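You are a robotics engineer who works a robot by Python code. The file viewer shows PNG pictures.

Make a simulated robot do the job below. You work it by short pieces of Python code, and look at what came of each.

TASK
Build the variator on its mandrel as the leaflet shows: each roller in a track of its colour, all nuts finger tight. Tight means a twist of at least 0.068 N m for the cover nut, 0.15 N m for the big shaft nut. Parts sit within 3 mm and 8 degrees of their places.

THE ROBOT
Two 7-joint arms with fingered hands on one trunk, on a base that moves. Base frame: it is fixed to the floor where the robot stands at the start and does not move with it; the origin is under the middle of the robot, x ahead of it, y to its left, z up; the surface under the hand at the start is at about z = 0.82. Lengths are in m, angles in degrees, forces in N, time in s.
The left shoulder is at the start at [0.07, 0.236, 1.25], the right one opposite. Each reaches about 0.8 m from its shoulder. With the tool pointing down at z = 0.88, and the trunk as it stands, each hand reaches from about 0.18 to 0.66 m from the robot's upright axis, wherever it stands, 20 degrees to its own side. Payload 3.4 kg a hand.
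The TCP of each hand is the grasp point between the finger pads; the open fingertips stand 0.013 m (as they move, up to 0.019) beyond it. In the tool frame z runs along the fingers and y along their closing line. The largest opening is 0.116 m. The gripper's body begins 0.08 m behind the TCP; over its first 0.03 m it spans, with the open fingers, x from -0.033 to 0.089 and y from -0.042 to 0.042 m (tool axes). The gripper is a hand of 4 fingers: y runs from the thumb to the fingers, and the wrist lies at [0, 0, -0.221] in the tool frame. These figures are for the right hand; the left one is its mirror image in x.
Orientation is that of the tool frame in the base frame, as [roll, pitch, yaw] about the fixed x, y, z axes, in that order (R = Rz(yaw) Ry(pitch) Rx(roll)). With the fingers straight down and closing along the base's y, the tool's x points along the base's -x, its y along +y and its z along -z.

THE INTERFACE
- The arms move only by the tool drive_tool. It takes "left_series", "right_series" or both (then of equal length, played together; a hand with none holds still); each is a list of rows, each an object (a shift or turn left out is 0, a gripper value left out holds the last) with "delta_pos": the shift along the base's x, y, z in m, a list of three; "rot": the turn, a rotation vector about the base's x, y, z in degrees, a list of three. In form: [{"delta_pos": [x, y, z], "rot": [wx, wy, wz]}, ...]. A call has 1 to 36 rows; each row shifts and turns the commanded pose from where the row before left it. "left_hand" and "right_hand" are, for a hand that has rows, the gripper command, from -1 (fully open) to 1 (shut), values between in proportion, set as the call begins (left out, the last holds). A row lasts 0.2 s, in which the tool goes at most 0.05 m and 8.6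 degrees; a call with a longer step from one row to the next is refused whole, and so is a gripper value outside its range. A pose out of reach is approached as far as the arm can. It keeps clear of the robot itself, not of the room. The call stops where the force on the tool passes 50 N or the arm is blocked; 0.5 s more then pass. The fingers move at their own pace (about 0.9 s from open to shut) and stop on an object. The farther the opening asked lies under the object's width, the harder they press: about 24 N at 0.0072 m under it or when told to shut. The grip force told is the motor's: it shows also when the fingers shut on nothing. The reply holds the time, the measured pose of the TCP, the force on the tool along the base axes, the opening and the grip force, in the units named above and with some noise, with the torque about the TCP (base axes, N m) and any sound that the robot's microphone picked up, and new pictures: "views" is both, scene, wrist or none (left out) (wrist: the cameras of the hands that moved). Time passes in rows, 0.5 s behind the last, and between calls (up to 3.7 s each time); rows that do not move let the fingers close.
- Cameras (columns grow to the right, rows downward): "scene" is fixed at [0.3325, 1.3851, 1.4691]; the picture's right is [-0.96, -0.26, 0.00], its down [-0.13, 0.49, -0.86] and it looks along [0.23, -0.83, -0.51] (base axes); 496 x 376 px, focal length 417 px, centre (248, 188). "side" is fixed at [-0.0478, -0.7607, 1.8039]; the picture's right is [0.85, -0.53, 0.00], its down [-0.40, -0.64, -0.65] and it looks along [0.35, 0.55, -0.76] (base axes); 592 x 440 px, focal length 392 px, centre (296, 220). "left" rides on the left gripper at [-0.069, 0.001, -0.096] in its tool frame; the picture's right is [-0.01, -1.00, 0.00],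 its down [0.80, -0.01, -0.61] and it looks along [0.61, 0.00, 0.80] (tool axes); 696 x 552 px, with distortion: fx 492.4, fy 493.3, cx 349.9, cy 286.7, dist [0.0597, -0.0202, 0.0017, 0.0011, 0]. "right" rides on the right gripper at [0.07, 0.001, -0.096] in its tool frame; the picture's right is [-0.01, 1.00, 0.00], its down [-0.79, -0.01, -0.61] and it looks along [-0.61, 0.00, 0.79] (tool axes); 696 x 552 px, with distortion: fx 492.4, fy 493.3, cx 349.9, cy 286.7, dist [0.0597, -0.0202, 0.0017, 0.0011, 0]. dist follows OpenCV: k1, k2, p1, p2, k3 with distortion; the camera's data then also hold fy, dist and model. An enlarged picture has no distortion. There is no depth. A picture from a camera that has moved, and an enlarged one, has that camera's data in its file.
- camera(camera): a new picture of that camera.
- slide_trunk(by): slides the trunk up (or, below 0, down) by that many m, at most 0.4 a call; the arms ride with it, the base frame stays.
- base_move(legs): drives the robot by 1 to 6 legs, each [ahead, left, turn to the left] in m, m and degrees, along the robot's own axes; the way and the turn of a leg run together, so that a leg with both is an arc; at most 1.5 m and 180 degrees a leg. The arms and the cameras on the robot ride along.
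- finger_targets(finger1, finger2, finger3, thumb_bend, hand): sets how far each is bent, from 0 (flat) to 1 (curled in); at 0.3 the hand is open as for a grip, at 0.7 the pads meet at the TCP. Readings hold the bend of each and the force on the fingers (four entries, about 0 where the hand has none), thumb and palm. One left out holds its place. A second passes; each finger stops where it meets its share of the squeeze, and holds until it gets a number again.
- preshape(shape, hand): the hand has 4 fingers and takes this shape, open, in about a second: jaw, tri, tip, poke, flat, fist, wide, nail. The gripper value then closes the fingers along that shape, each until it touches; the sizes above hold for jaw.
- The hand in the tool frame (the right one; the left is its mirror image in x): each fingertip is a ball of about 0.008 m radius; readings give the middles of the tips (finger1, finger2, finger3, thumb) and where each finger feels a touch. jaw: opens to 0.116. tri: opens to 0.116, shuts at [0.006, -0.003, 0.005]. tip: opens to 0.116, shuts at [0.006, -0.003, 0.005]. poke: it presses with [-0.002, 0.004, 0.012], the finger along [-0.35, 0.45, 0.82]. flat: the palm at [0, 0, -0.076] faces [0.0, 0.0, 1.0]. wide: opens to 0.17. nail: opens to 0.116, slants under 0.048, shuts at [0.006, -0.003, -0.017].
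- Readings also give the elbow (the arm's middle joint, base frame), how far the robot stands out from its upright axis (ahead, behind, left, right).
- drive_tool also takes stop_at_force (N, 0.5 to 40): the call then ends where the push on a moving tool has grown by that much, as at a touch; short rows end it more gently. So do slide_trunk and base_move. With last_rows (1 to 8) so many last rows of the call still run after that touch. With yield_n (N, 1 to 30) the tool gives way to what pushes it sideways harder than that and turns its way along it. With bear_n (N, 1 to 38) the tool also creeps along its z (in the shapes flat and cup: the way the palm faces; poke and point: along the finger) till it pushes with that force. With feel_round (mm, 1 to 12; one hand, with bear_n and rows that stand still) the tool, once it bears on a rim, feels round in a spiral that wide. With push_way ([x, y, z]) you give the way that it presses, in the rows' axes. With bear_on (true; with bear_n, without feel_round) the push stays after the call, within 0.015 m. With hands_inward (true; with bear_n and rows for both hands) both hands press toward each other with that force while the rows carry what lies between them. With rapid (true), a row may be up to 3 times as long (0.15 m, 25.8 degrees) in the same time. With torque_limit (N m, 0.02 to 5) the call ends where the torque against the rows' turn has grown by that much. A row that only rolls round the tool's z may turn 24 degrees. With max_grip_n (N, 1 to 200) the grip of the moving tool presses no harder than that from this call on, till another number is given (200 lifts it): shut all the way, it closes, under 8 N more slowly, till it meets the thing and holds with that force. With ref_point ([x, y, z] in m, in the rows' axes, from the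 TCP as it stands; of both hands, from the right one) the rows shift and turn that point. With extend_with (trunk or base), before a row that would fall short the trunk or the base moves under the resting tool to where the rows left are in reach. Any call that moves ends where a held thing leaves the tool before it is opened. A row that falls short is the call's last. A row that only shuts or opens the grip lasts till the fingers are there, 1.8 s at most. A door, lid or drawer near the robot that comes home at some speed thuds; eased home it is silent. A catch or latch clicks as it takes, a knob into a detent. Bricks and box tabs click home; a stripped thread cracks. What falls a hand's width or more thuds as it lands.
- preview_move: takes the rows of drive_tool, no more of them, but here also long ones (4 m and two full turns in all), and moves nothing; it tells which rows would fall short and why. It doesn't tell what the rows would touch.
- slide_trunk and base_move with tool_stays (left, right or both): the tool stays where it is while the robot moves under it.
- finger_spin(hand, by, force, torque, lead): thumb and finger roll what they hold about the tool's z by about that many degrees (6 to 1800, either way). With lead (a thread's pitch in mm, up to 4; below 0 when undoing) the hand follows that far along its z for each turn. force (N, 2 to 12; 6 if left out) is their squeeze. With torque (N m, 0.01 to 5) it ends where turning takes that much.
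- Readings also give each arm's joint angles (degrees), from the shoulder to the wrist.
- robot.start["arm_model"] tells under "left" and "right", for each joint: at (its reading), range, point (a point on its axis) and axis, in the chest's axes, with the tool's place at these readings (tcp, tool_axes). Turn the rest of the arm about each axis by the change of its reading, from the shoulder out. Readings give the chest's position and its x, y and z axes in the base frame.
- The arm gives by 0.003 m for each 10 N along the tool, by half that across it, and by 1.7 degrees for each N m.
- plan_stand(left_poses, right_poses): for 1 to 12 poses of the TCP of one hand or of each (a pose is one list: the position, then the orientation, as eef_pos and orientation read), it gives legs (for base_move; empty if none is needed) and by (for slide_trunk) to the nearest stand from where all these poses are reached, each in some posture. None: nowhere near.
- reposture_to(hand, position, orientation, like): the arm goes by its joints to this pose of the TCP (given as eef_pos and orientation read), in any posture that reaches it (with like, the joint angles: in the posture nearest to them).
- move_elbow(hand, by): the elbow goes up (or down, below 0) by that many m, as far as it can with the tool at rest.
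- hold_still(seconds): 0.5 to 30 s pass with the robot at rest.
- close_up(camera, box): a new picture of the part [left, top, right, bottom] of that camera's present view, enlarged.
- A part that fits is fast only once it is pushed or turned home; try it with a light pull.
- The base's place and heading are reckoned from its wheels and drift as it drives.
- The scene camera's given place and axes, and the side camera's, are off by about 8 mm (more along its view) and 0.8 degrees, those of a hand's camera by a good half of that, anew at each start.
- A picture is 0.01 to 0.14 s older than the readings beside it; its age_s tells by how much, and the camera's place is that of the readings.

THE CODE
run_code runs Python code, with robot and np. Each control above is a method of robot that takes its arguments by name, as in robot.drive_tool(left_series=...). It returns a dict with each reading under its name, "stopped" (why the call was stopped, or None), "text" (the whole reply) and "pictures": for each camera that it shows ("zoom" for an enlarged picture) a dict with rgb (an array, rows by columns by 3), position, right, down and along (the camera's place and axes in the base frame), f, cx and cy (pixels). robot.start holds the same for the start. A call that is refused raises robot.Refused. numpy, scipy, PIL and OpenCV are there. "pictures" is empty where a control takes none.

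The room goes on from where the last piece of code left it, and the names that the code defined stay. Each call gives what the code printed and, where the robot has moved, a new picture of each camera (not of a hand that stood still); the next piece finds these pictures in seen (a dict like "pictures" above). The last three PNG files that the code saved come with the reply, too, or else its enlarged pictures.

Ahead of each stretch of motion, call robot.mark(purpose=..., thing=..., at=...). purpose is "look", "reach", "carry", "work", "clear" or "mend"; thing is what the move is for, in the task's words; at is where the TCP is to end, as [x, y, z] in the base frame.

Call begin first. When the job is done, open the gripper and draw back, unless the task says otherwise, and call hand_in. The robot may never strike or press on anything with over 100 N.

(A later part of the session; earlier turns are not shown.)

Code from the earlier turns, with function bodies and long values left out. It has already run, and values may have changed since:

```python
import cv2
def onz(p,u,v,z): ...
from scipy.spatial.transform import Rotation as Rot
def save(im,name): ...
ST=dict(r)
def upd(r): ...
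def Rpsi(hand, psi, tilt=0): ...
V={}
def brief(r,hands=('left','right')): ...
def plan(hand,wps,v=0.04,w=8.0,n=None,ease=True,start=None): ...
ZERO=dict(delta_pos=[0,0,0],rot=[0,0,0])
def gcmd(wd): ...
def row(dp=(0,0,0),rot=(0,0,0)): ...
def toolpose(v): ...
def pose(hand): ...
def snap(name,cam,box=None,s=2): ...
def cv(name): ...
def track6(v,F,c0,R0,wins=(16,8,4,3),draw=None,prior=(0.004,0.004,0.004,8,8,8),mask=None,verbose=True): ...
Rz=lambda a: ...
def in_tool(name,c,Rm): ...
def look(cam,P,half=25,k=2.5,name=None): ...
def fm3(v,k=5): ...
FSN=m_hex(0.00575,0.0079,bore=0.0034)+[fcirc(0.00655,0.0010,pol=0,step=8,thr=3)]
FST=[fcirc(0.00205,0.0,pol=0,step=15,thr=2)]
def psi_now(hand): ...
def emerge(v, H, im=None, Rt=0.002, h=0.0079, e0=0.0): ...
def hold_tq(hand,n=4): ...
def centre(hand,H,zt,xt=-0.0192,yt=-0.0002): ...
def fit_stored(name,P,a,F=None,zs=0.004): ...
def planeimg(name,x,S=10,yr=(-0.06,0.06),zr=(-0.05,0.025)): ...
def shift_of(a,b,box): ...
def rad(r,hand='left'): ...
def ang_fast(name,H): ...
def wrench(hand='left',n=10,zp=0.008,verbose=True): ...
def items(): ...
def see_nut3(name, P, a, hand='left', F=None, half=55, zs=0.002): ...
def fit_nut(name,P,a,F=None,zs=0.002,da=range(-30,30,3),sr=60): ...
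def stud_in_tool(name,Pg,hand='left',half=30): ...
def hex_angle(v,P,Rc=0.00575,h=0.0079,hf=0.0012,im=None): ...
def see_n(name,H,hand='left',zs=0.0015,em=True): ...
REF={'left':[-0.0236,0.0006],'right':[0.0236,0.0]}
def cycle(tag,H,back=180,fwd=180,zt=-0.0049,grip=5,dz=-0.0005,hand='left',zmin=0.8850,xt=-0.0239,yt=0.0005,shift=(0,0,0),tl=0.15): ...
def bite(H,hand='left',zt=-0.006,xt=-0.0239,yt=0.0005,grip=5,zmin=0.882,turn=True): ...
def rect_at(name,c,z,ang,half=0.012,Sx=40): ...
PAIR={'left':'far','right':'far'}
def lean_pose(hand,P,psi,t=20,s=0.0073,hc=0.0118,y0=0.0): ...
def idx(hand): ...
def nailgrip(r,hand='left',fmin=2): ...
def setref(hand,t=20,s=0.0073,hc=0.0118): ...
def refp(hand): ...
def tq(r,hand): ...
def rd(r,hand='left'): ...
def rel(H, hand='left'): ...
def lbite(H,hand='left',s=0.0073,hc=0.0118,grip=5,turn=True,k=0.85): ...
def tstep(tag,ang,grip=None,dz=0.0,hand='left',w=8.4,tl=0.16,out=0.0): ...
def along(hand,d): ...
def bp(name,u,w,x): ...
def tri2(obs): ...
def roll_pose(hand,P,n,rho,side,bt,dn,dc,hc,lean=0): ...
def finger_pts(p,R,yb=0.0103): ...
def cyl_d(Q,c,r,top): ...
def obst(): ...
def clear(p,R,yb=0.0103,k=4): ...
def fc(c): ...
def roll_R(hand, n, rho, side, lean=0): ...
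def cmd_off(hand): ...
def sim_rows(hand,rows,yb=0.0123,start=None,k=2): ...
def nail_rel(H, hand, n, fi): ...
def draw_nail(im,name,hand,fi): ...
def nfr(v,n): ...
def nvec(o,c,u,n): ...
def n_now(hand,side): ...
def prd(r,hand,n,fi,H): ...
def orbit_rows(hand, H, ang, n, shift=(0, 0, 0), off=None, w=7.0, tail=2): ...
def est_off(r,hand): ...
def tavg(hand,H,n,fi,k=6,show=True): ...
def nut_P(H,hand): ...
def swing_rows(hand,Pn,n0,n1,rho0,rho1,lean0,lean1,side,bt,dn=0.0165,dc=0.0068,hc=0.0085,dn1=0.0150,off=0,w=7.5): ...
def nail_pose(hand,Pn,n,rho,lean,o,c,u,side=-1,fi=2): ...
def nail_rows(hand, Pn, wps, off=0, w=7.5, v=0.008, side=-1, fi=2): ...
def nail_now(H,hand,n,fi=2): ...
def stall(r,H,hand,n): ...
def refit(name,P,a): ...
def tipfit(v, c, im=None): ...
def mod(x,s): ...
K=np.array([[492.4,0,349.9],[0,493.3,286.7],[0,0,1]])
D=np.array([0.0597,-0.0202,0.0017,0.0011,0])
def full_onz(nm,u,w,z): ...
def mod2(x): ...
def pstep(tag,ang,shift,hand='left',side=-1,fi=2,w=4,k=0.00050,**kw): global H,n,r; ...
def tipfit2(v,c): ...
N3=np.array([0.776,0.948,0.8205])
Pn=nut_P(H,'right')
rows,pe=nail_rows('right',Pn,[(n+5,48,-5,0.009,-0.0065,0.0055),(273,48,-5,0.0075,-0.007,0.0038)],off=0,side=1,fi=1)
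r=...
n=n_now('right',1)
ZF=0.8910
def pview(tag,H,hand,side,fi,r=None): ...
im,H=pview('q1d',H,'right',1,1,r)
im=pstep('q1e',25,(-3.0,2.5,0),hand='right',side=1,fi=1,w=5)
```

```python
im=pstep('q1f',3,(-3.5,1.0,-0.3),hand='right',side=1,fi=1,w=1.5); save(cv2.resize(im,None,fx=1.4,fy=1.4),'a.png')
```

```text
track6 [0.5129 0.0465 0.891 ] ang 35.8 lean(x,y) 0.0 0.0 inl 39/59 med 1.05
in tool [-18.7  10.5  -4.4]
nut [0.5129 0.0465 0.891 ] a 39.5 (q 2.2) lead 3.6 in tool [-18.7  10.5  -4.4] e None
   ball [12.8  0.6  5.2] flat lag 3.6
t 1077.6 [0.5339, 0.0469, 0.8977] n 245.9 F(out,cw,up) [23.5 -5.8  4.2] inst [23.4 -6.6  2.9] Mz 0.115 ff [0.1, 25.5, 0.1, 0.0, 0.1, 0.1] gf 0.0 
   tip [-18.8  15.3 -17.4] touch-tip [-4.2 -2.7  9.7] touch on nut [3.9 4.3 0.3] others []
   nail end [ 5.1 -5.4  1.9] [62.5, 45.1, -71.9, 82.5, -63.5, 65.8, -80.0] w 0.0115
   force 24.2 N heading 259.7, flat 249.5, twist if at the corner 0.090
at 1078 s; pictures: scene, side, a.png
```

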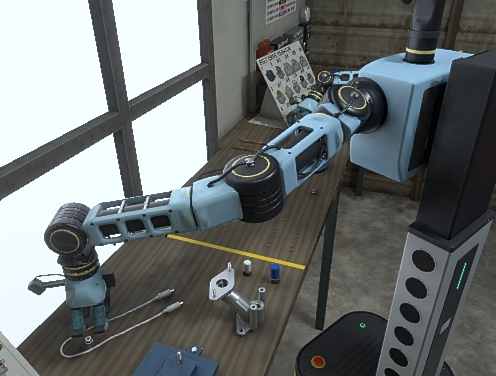

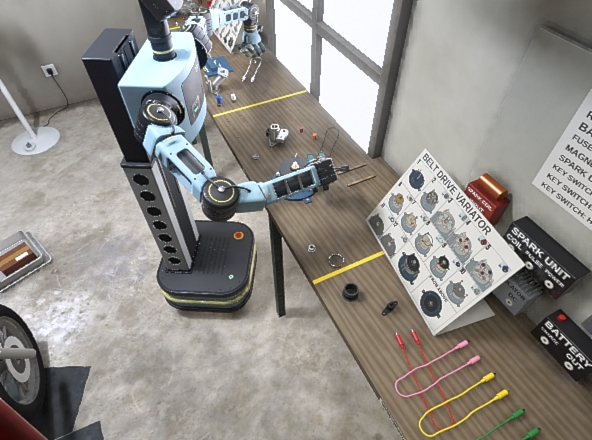

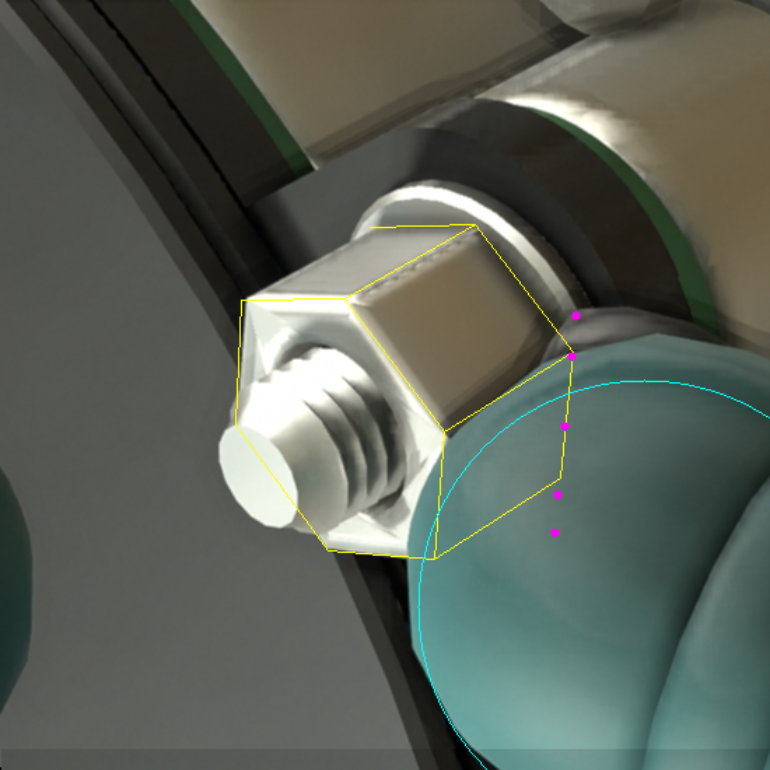

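```python
im=pstep('q1g',4,(-1.5,1.3,0),hand='right',side=1,fi=1,w=2); save(cv2.resize(im,None,fx=1.4,fy=1.4),'a.png')
if r['right_finger forces'][1]>15: r=tavg('right',H,n,1,3)
```

```text
track6 [0.513 0.048 0.891] ang 32.3 lean(x,y) 0.0 0.0 inl 37/53 med 0.73
in tool [-19.2  11.2  -3.8]
nut [0.513  0.0479 0.891 ] a 34.0 (q 2.2) lead 2.1 in tool [-19.2  11.2  -3.8] e None
   ball [12.8  0.2  6.1] flat lag 2.1
t 1078.7 [0.5351, 0.0467, 0.8985] n 241.9 F(out,cw,up) [26.  -7.3  2.7] inst [26.2 -7.4  3.2] Mz 0.106 ff [0.0, 26.6, 0.0, 0.1, 0.0, 0.0] gf 0.0 
   tip [-18.8  15.3 -17.4] touch-tip [-2.2 -2.5  8.9] touch on nut [4.5 2.  1.7] others []
   nail end [ 5.1 -5.7  2.8] [62.9, 47.5, -73.8, 86.0, -63.6, 61.1, -76.2] w 0.0118
   force 27.0 N heading 257.7, flat 244.0, twist if at the corner 0.108
Mz 0.125 +- 0.012 F [26.8 -7.   2.4] ff [26.5, 26.8, 28.0] touch [4.4 3.  1.9] torque by touch 0.111
at 1080 s; pictures: scene, right, side, a.png
```

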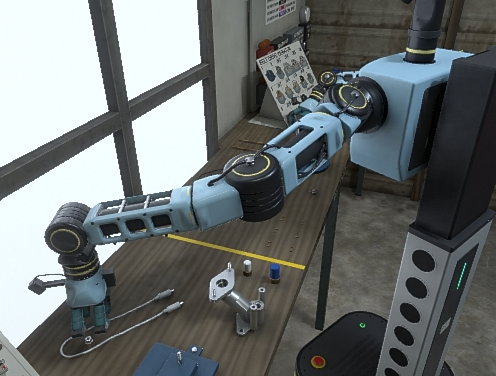

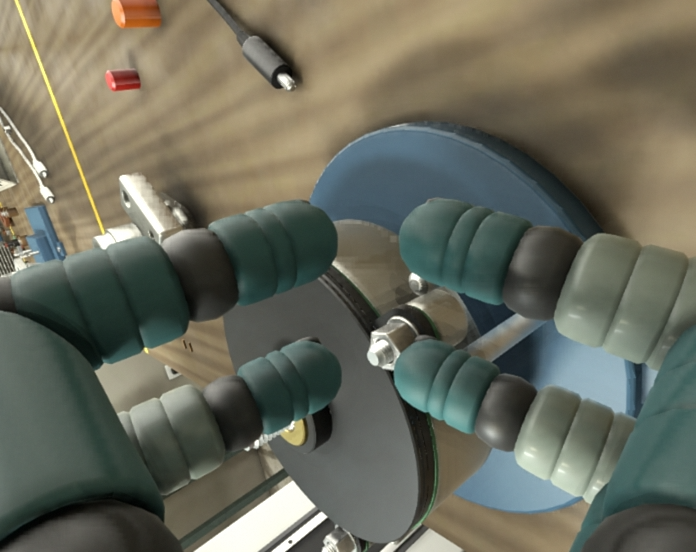

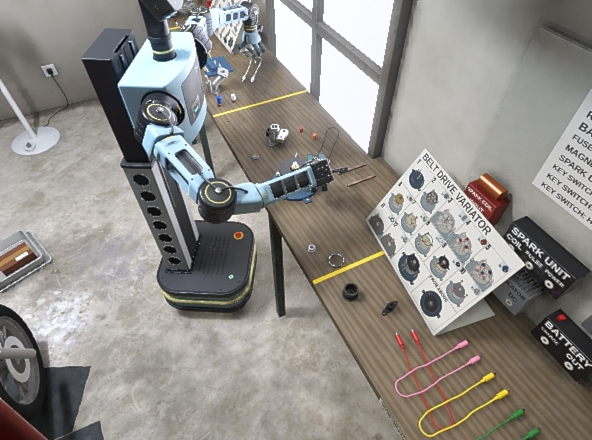

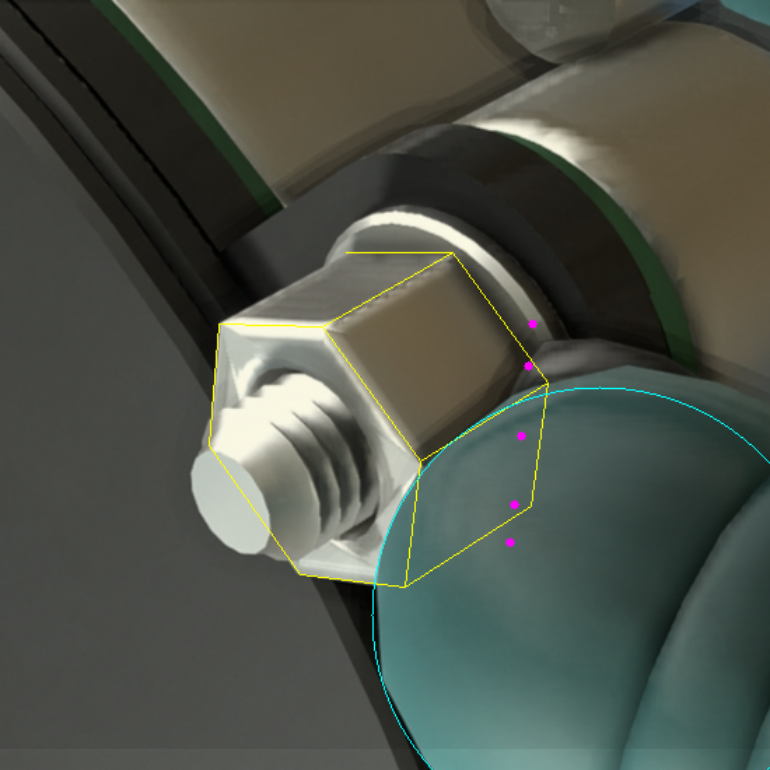

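```python
robot.mark(purpose='clear',thing='small flange nut 1',at=[0.528,0.033,0.905])
r=upd(robot.drive_tool(right_series=[row(nvec(0.007,-0.003,0.001,n)),row(nvec(0.008,-0.001,0.002,n)),row(nvec(0.008,0,0.004,n)),ZERO]))
im,H=pview('q1h',H,'right',1,1,r); n=n_now('right',1); H1nut=dict(H)
PAIR['left']='near'; REF['left']=[-0.0192,0.0,-0.010]
v,im2,H3=see_nut3('r3a',N3,147.5,hand='left',zs=0.001); a,q=hex_angle(v,H3['P'],im=im2); print(H3['P'].round(4),a,q,psi_now('left'),ST['left_fingertips'])
save(np.hstack([im,im2]),'a.png')
```

```text
track6 [0.5128 0.0458 0.891 ] ang 33.3 lean(x,y) 0.0 0.0 inl 63/73 med 0.66
in tool [-20.6  10.4   5.6]
nut [0.5128 0.0457 0.891 ] a 33.5 (q 2.1) lead 2.3 in tool [-20.6  10.4   5.6] e None
   ball [19.3 -0.3 14. ] flat lag 2.3
t 1081.6 [0.5324, 0.0359, 0.9042] n 241.2 F(out,cw,up) [ 0.1 -0.3 -0.7] inst [ 0.1 -0.3 -0.7] Mz -0.002 ff [0.1, 0.0, 0.0, 0.0, 0.1, 0.1] gf 0.1 
   tip [-19.2  13.  -18.1] touch-tip None touch on nut None others None
track6 [0.7739 0.951  0.8201] ang 146.7 lean(x,y) 0.0 0.0 inl 76/83 med 0.41
in tool [-18.4   3.3  31.5]
[0.7739 0.951  0.8201] 28.0 2.5520901558848306 207.3 [[-0.0192, 0.0152, -0.0174], [0.0184, 0.0148, -0.0169], [0.0195, -0.0147, -0.0191], [-0.0195, -0.015, -0.0172]]
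at 1082 s; pictures: scene, right, left, side, a.png
```

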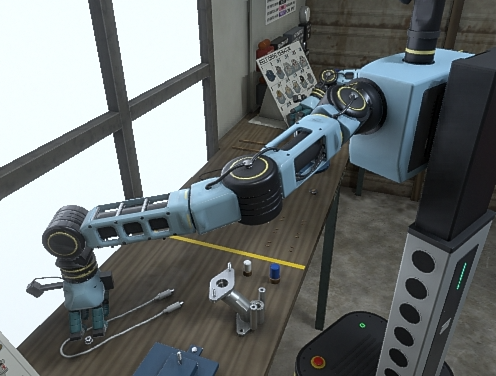

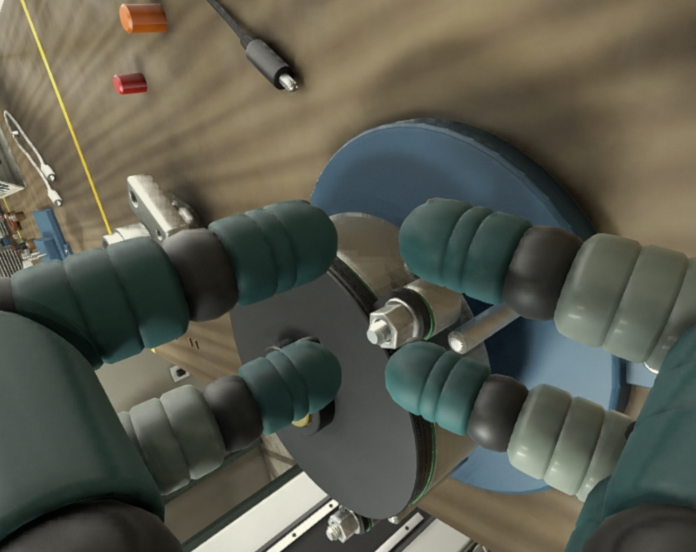

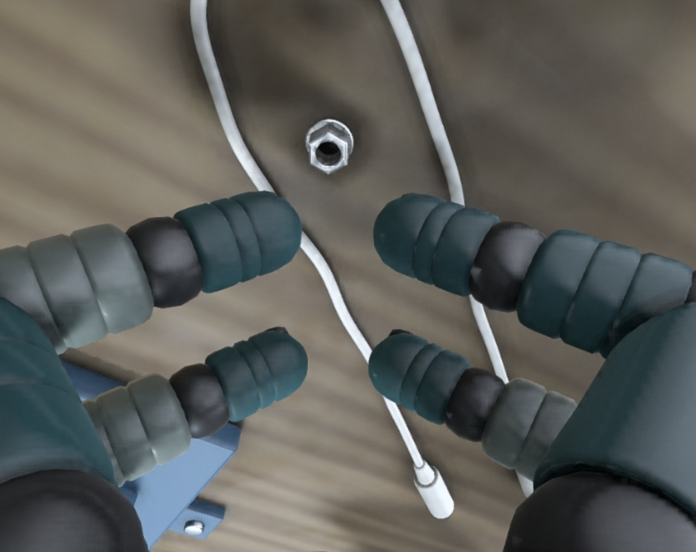

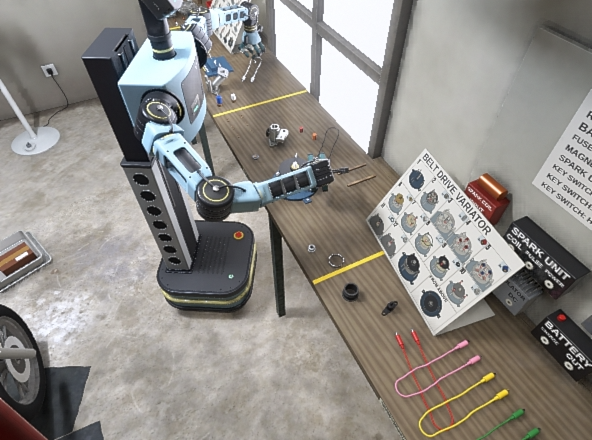

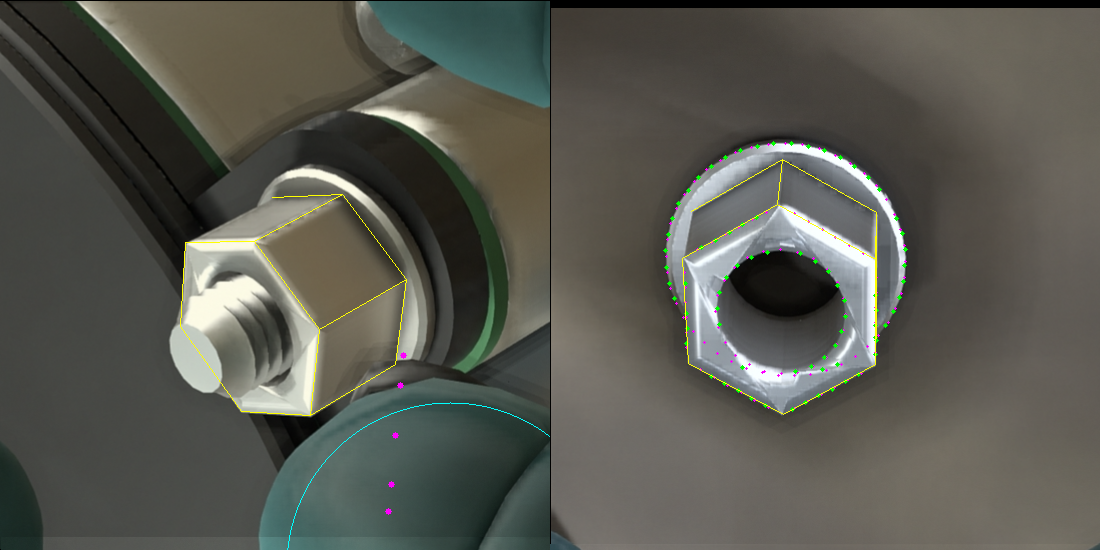

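```python
pl,Rl=pose('left'); d=centre('left',H3,0.000); print(d)
for u,w in ((262,188),(305,240),(340,315),(372,370),(400,425),(465,230),(478,300),(497,370)):
    print((Rl.inv().apply(full_onz('r3a',u,w,0.8228)-(pl+d))*1000).round(0)[:2],end=' ')
p1,R1=pose('right')
rw=[(p1+nvec(0.02,0,0.025,n),R1),((0.40,-0.125,0.915),Rpsi('right',110)),((0.3726,-0.154,0.858),Rpsi('right',101.4))]
rr=plan('right',rw,v=0.03,w=7); sim_rows('right',rr[:5],0.025)
rl=plan('left',[(pl+d*[1,1,0.3],None),(pl+d,None)],v=0.006); print(len(rr),len(rl))
m=max(len(rl),len(rr)); rl=[ZERO]*(m-len(rl)-1)+rl+[ZERO]*2; rr+=[ZERO]*(len(rl)-len(rr))
t=robot.preview_move(left_series=rl,right_series=rr)['text']; print(t[:100])
if t.startswith('every row'):
    robot.mark(purpose='reach',thing='small flange nut 3',at=[float(x) for x in pl+d])
    r=upd(robot.drive_tool(left_series=rl,right_series=rr,right_hand=gcmd(0.034))); brief(r)
    v,im2,H3=see_nut3('r3b',H3['P'],147.5,hand='left',zs=0.001); save(im2,'a.png')
```

```text
[-0.0024  0.0027 -0.0315]
[-7. 18.] [11.  7.] [41. -4.] [ 68. -16.] [100. -29.] [  6. -42.] [ 33. -50.] [ 67. -63.]    0 [0.528  0.0303 0.9184] 24.7 nut293 x-19 s1 k0.0 | 25.5 stud293 x-19 s1 k0.0
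   1 [0.5186 0.0146 0.929 ] 45.8 nut293 x-19 s1 k0.0 | 46.1 stud293 x-19 s1 k0.0
   2 [ 0.5075 -0.0012  0.9288] 55.1 stud293 x-19 s-1 k0.0 | 58.2 nut293 x-19 s-1 k0.0
   3 [ 0.4953 -0.0173  0.9283] 63.4 stud293 x-19 s-1 k0.0 | 65.6 nut293 x-19 s-1 k0.0
   4 [ 0.4822 -0.0335  0.9275] 74.2 stud293 x-19 s-1 k0.0 | 75.6 nut293 x-19 s-1 k0.0
14 7
every row is in reach
left fingertips at the last pose, as now bent (base frame): [[0.766, 0.964, 0.
left [0.7566, 0.9396, 0.821] [179.9, 0.0, -152.7] psi -152.7 F [-0.5, 0.6, 0.2] M [0.01, 0.05, 0.01] w 0.0138 gf 0.1 q [126.3, 107.2, -135.4, 48.5, -90.9, 75.5, -82.3]
right [0.3695, -0.155, 0.8584] [180.0, -0.3, -78.4] psi 101.6 F [-0.4, -0.7, 0.2] M [0.0, 0.01, -0.01] w 0.0333 gf 0.0 q [75.8, 64.1, -87.7, 90.8, -96.6, 79.6, -19.5]
  > left joints allow a turn about the tool's z of: [90.0, -250.0]
  > right joints allow a turn about the tool's z of: [190.0, -150.0]
track6 [0.7743 0.9501 0.8207] ang 147.2 lean(x,y) 0.0 0.0 inl 79/81 med 0.48
in tool [-19.6   1.3   0.1]
at 1085 s; pictures: scene, right, left, side, a.png
```

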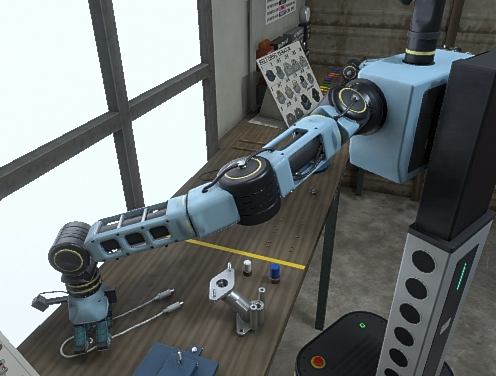

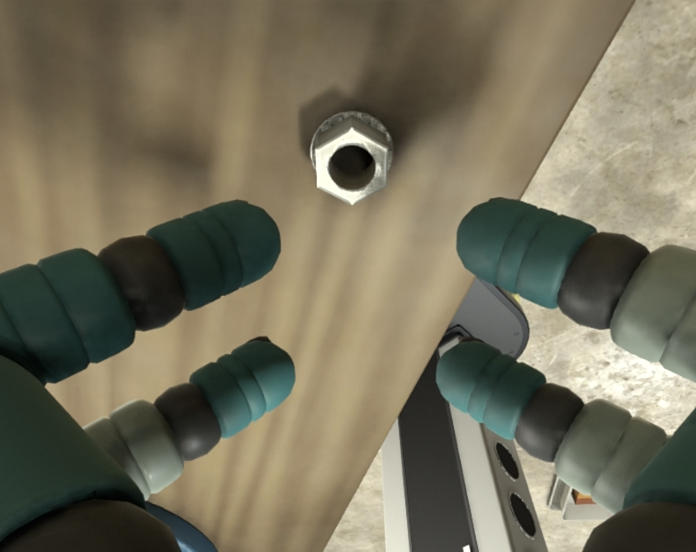

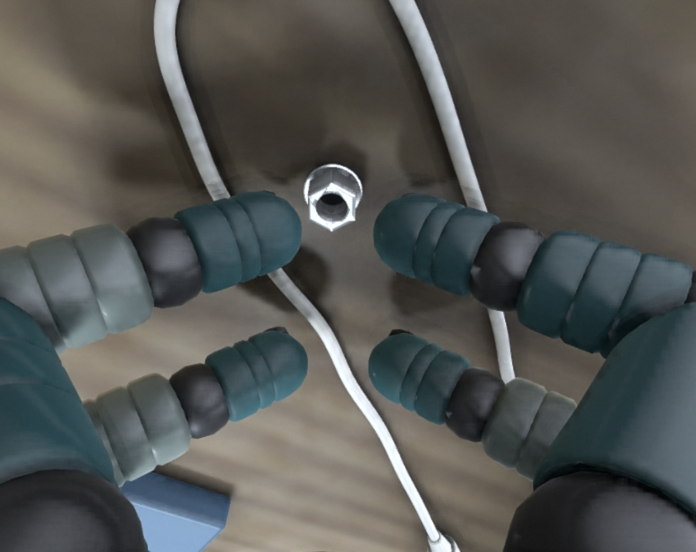

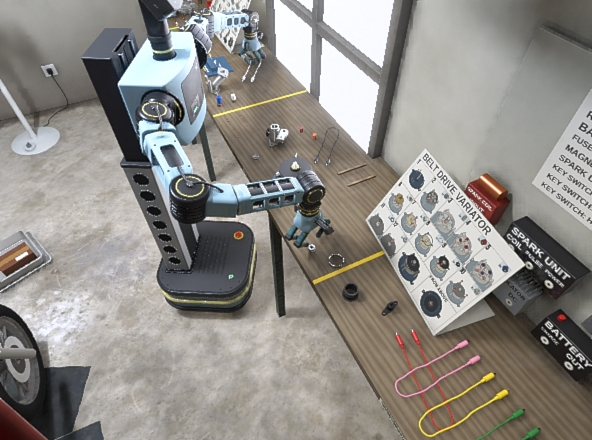

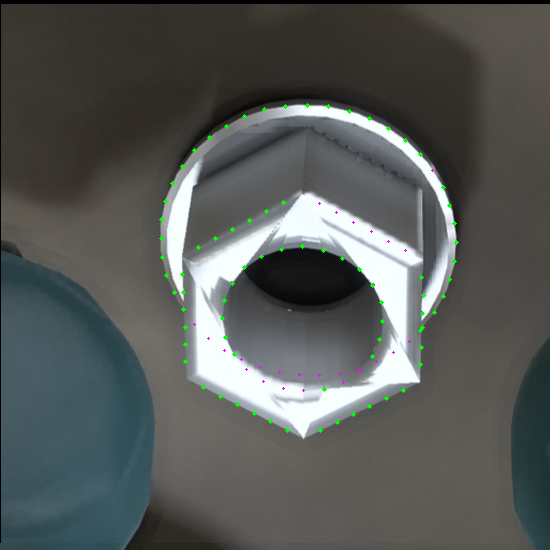

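```python
pl,Rl=pose('left'); Pn3=pl+Rl.apply(H3['t'][0]); Rt=Rpsi('left',207.3,2)
T=Pn3-Rt.apply([-0.0192,0.0,-0.0046]); print((T-pl).round(4))
r=upd(robot.drive_tool(left_series=[row((T-pl)*[1,1,0.5],np.degrees((Rt*Rl.inv()).as_rotvec())),row((T-pl)*[0,0,0.5]),ZERO])); brief(r,('left',))
v,im2,H3=see_nut3('r3c',H3['P'],147.5,hand='left',zs=0.001); save(im2,'a.png')
```

```text
[-0.0004  0.0013 -0.004 ]
left [0.7555, 0.943, 0.8165] [179.9, -2.1, -152.8] psi -152.8 F [0.0, 0.4, -0.7] M [0.0, -0.01, 0.01] w 0.0138 gf 0.0 q [132.2, 103.5, -146.0, 41.8, -85.0, 75.6, -85.7]
  > left joints allow a turn about the tool's z of: [80.0, -250.0]
track6 [0.7741 0.9505 0.8209] ang 147.1 lean(x,y) 0.0 0.0 inl 81/83 med 0.46
in tool [-19.1  -1.   -5. ]
at 1086 s; pictures: scene, left, side, a.png
```

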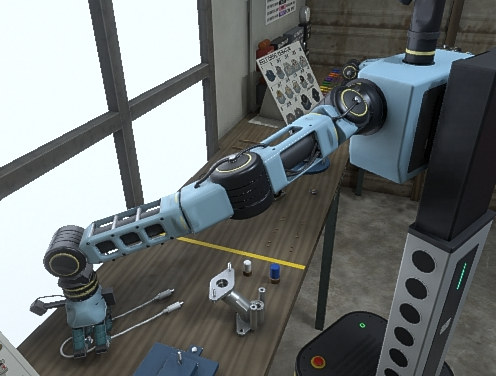

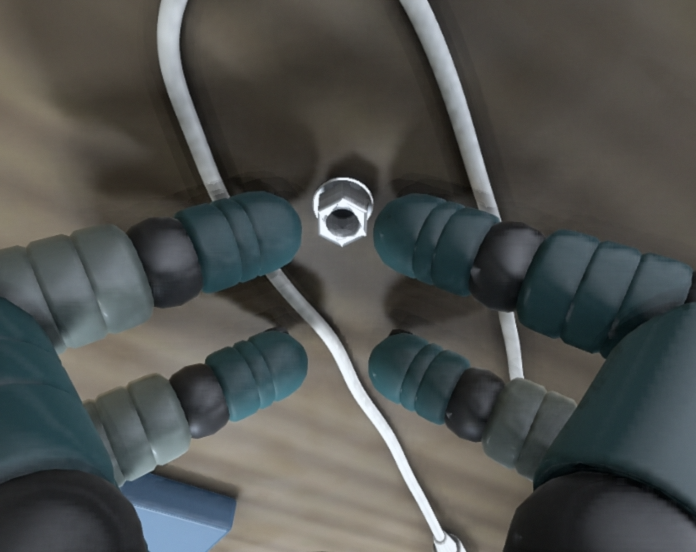

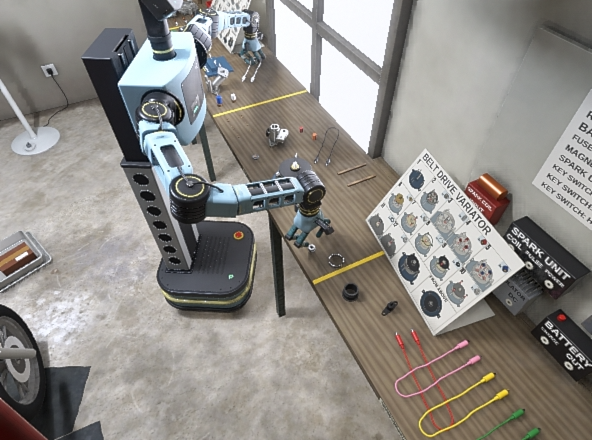

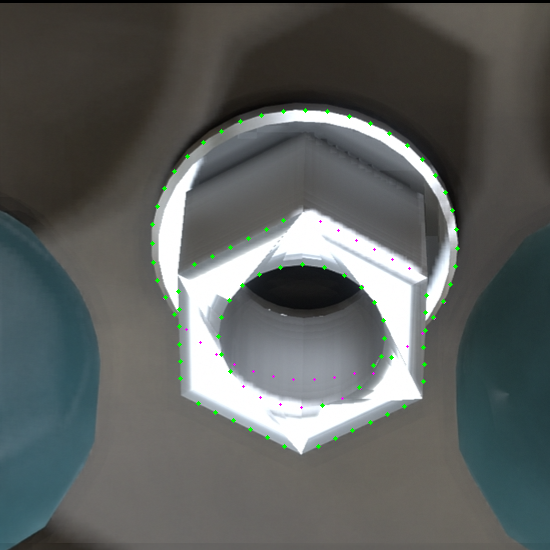

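```python
r=upd(robot.drive_tool(left_series=[ZERO]*3,left_hand=1,max_grip_n=5)); rd(r,'left'); print(nailgrip(r,'left'))
v,im2,H3=see_nut3('r3d',H3['P'],147.5,hand='left',zs=0.001); save(im2,'a.png')
```

```text
t 1087.2 [0.7556, 0.9419, 0.8167] psi 207.3 F(out,left,up) [0.1 0.3 1.1] tq 0.051 gf 4.7 ff [4.8, 0.0, 0.0, 0.0, 4.8, 0.1] 
   tips [[-18.1, 9.0, -17.6], [-18.8, -8.1, -18.5]] touch [[-19.3, 5.5, -9.3], None, None, [-19.0, -4.5, -9.6]] 
True
track6 [0.7741 0.9516 0.8207] ang 149.5 lean(x,y) 0.0 0.0 inl 30/31 med 0.33
in tool [-19.8   0.2  -4.3]
at 1087 s; pictures: scene, left, side, a.png
```

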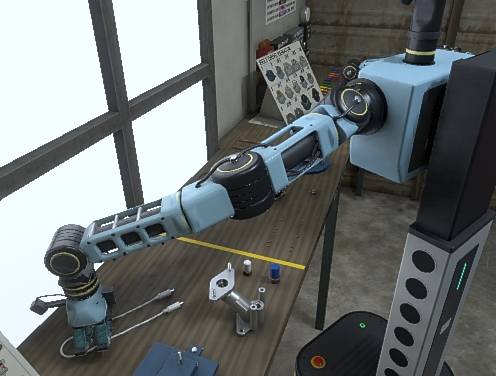

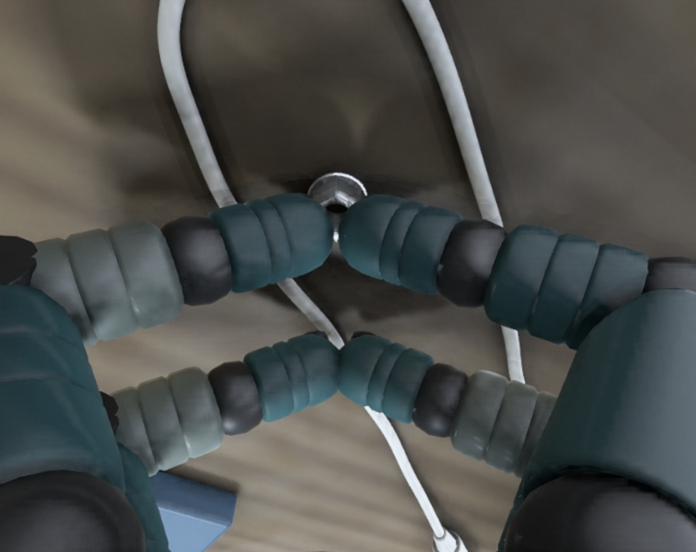

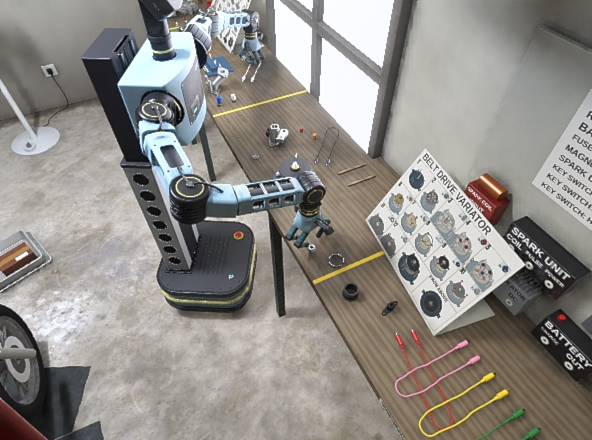

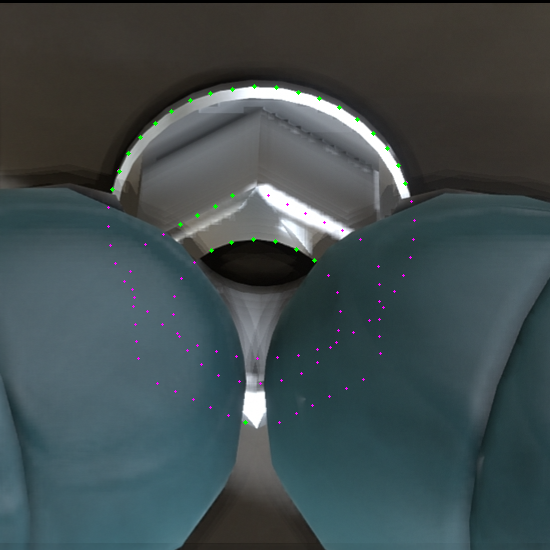

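```python
def bpf(nm,u,w,x,hand='left'):
    v=cv(nm); xx,yy=cv2.undistortPoints(np.array([[[u,w]]],float),K,D)[0,0]; d=xx*np.array(v['right'])+yy*np.array(v['down'])+np.array(v['along']); p,R=toolpose(V[nm])
    d=R.inv().apply(d); o=R.inv().apply(np.array(v['position'])-p); return ((o+d*(x-o[0])/d[0])*1000).round(1)
print('near DIP',bpf('r3d',193,259,-0.019),'mid',bpf('r3d',110,283,-0.019),'end',bpf('r3d',40,300,-0.019),'thumb DIP',bpf('r3d',470,262,-0.019),'mid',bpf('r3d',565,285,-0.019),'end',bpf('r3d',640,305,-0.019))
print('far DIP',bpf('r3d',235,398,0.019),'end',bpf('r3d',125,440,0.019))
save(look('scene',pose('left')[0]+[0,0,0.04],half=35,k=2.2),'a.png')
```

```text
near DIP [-19.   25.5 -26.6] mid [-19.   37.3 -34. ] end [-19.   46.3 -38.6] thumb DIP [-19.  -24.2 -26.6] mid [-19.  -38.8 -33.1] end [-19.  -48.8 -38.1]
far DIP [ 19.   22.9 -26.4] end [ 19.   43.4 -37.4]
at 1087 s; pictures: a.png
```

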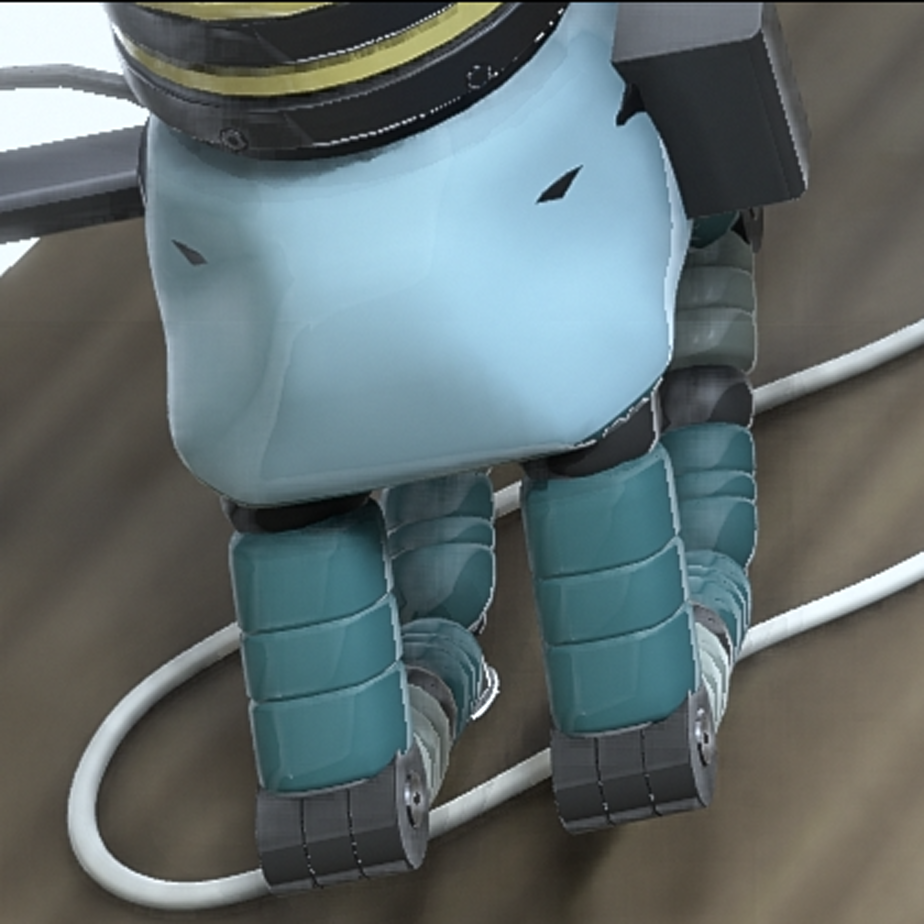

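```python
S3=np.array([0.5235,0.1552,0.902]); ps=158
Th=S3+Rz(ps).apply([0.0197,0,0])+[0,0,0.021]
pl,Rl=pose('left')
path=[((0.755,0.80,0.92),Rpsi('left',200,2)),((0.715,0.50,0.95),Rpsi('left',185,2)),((0.575,0.25,0.955),Rpsi('left',165,2)),(Th+[0.004,0.008,0.012],Rpsi('left',ps,2)),(Th,Rpsi('left',ps,2))]
lift_rows=[row((0,0,z)) for z in (0.002,0.004,0.008,0.016)]
rows=plan('left',path,v=0.036,start=(pl+[0,0,0.03],Rl)); print(len(rows),robot.preview_move(left_series=lift_rows+rows)['text'][:200])
robot.mark(purpose='carry',thing='small flange nut 3',at=[float(x) for x in Th])
r=upd(robot.drive_tool(left_series=lift_rows)); rd(r,'left')
Pg=pose('left')[0]+pose('left')[1].apply([-0.0198,0.0003,-0.0035])
v,im2,H3=see_nut3('r3e',Pg,147.5,hand='left',zs=0.002); save(im2,'a.png')
```

```text
26 every row is in reach
left fingertips at the last pose, as now bent (base frame): [[0.525, 0.164, 0.939], [0.489, 0.176, 0.94], [0.484, 0.164, 0.94], [0.519, 0.149, 0.939]]
t 1088.5 [0.757, 0.9417, 0.8464] psi 207.3 F(out,left,up) [-0.3  0.   0.9] tq 0.001 gf 4.6 ff [3.3, 0.0, 0.0, 0.0, 3.3, 0.0] 
   tips [[-19.1, 8.2, -17.3], [-18.8, -8.1, -18.5]] touch [[-17.9, 4.4, -8.3], None, None, [-18.9, -5.2, -9.7]] 
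track6 [0.7755 0.9511 0.8499] ang 139.5 lean(x,y) 0.0 0.0 inl 26/31 med 0.46
in tool [-19.8  -0.1  -3.7]
at 1089 s; pictures: scene, left, side, a.png
```

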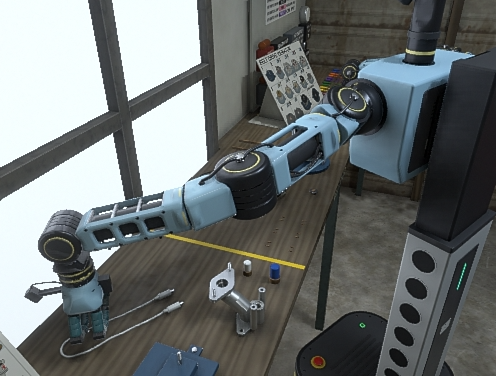

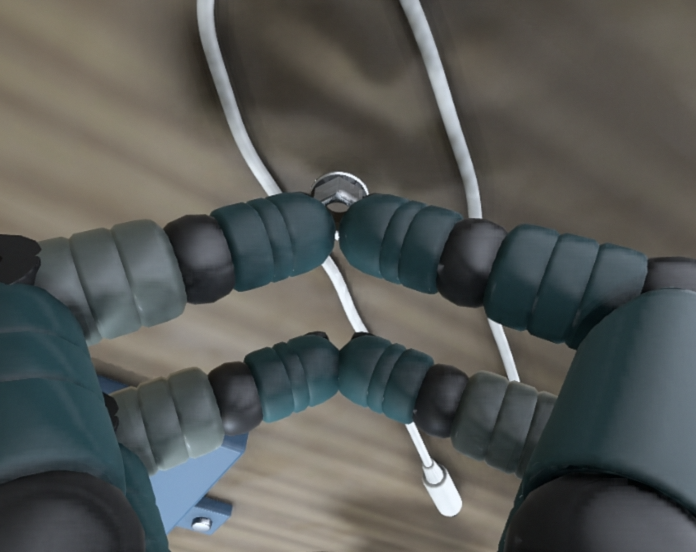

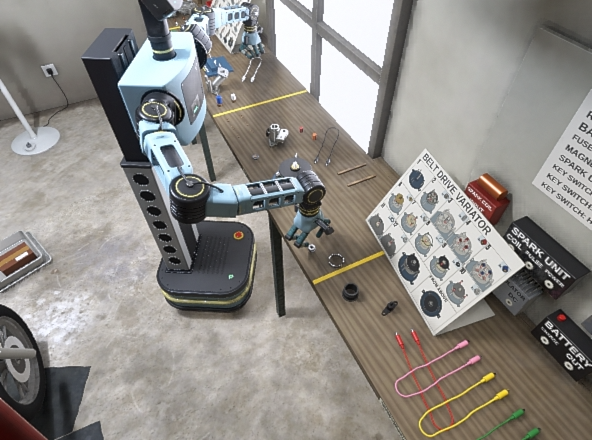

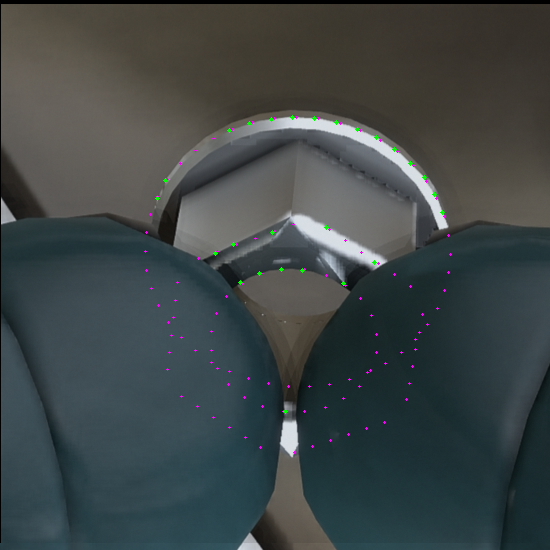

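```python
r=upd(robot.drive_tool(left_series=rows+[ZERO])); rd(r,'left'); brief(r,('left',))
Pg=pose('left')[0]+pose('left')[1].apply([-0.0198,0.0,-0.0035])
v,im2,H3=see_nut3('r3f',Pg,psi_now('left')%60,hand='left',zs=0.002)
snap('r3g','left',[270,110,410,260],s=5)
save(np.hstack([cv2.resize(im2,(750,750)),V['r3g']['rgb']]),'a.png')
```

```text
t 1094.5 [0.5022, 0.1606, 0.9202] psi 158.0 F(out,left,up) [ 1.2  0.  -0.2] tq 0.031 gf 5.1 ff [3.7, 0.1, 0.0, 0.0, 3.7, 0.0] 
   tips [[-19.1, 8.2, -17.3], [-19.5, -6.8, -17.0]] touch [[-22.3, 4.6, -10.4], None, None, [-21.8, -4.3, -10.6]] 
left [0.5022, 0.1606, 0.9202] [179.8, -2.0, 158.0] psi 158.0 F [-1.1, 0.4, -0.2] M [0.0, -0.02, 0.03] w 0.0 gf 5.1 q [103.0, 10.7, -108.6, 93.7, -75.8, 73.5, 1.5]
  > left_touch: [[-0.0223, 0.0046, -0.0104], -, -, [-0.0218, -0.0043, -0.0106]]
  > left joints allow a turn about the tool's z of: [170.0, -200.0]
track6 [0.5233 0.1531 0.9246] ang 34.8 lean(x,y) 0.0 0.0 inl 19/22 med 0.24
in tool [-21.5   0.1  -4.3]
at 1095 s; pictures: scene, left, side, a.png
```

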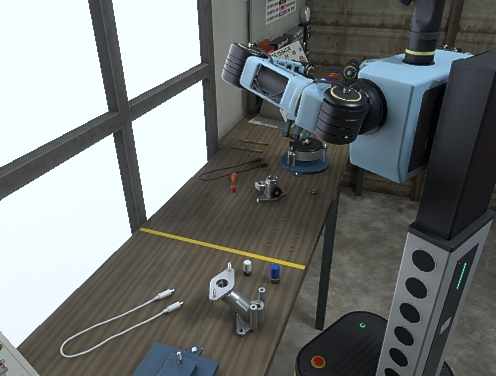

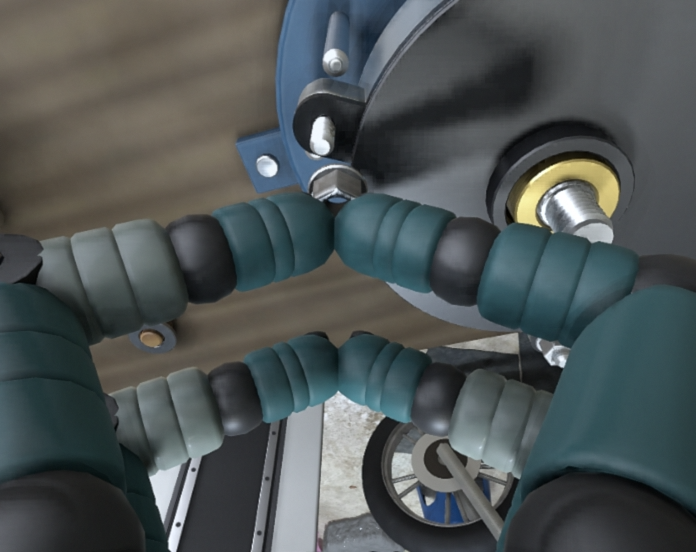

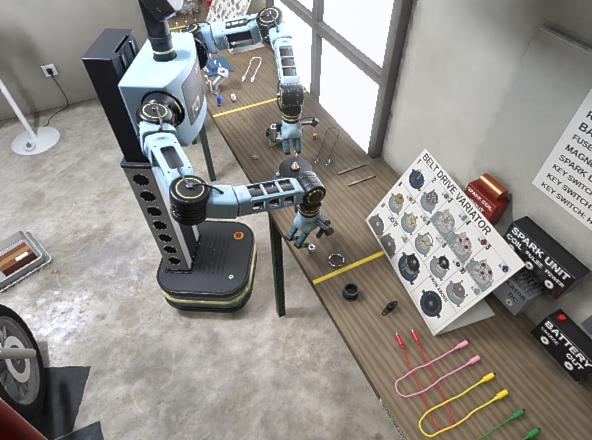

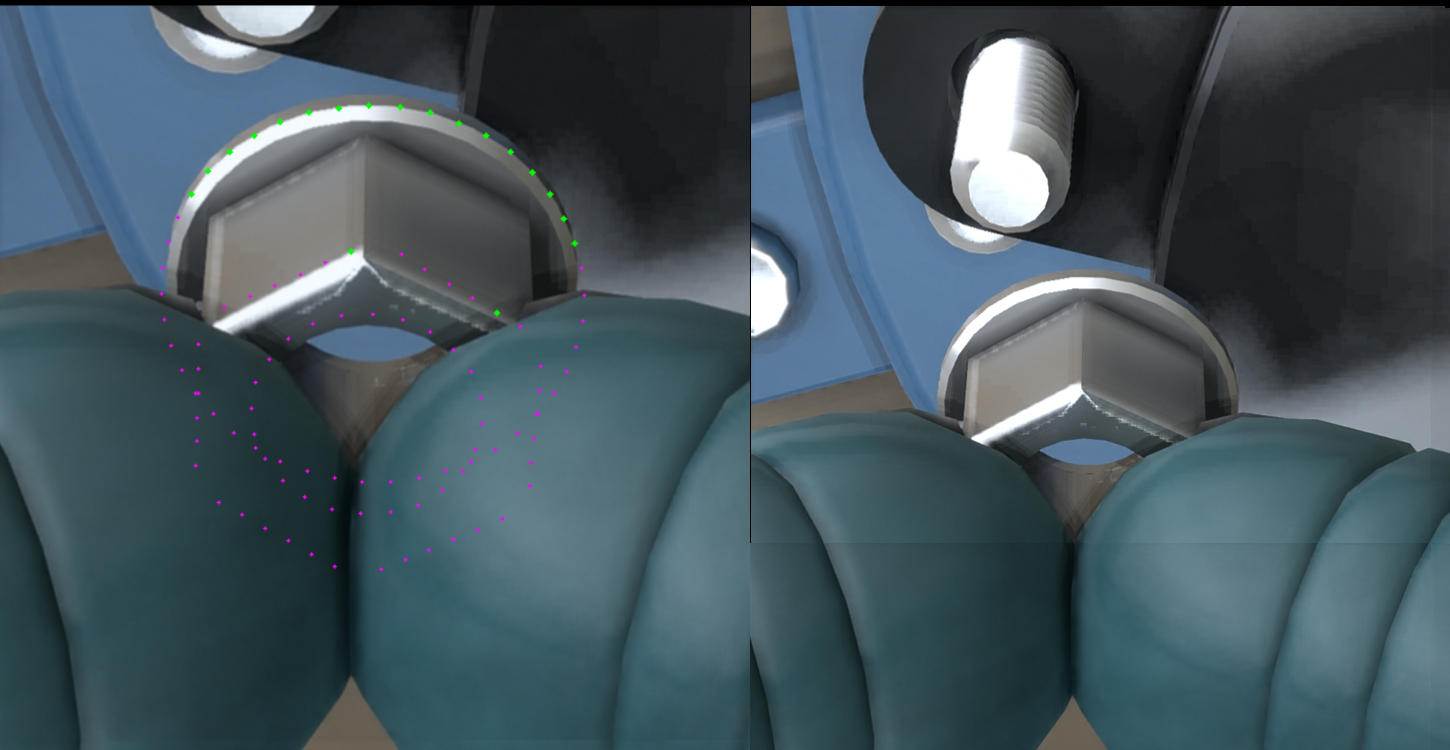

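```python
v=cv('r3g')
# hand-picked points of the nut in r3g
pts=np.array([[1081,384],[970,441],[1181,437],[1080,303],[970,360],[1205,368]],float)-[750,0]
ps=psi_now('left')
def nutpts(x):
    R=Rot.from_rotvec(np.radians([x[3],x[4],0]))*Rz(x[5]); C=lambda k,h:[0.00575*np.cos(np.radians(60*k)),0.00575*np.sin(np.radians(60*k)),h]
    return x[:3]+R.apply([C(0,0.0079),C(0,0.0012),C(1,0.0012),C(-1,0.0012)]),R
im=v['rgb'].copy()
c,Rn=track6(v,FSN,H3['P'],Rz(ps+180),wins=(12,8,5,3),prior=(0.002,0.002,0.002,15,15,5),draw=im,mask=fm3(v))
t=in_tool('r3g',c,Rn); print((t[0]*1000).round(1),'axis in base',Rn.apply([0,0,1]).round(3),'axis in tool',t[1].apply([0,0,1]).round(3))
st=onz(v,1008-750,188,0.902); print('stud tip',st.round(4),(in_tool('r3g',st,Rz(0))[0]*1000).round(1))
cs,_=track6(v,FST,st,Rot.identity(),wins=(6,4,3),prior=(0.003,0.003,0,0,0,0),draw=im); print(cs.round(4))
save(cv2.resize(im,None,fx=1.5,fy=1.5),'a.png')
```

```text
track6 [0.5223 0.1534 0.9216] ang -18.8 lean(x,y) -3.6 3.9 inl 29/31 med 0.24
[-20.6  -0.   -1.2] axis in base [-0.062  0.069  0.996] axis in tool [ 0.12   0.043 -0.992]
stud tip [0.525  0.1574 0.902 ] [-22.3   4.6  18.3]
track6 [0.525  0.1574 0.902 ] ang 0.0 lean(x,y) 0.0 0.0 inl 14/21 med 0.79
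[0.525  0.1574 0.902 ]
at 1095 s; pictures: a.png
```

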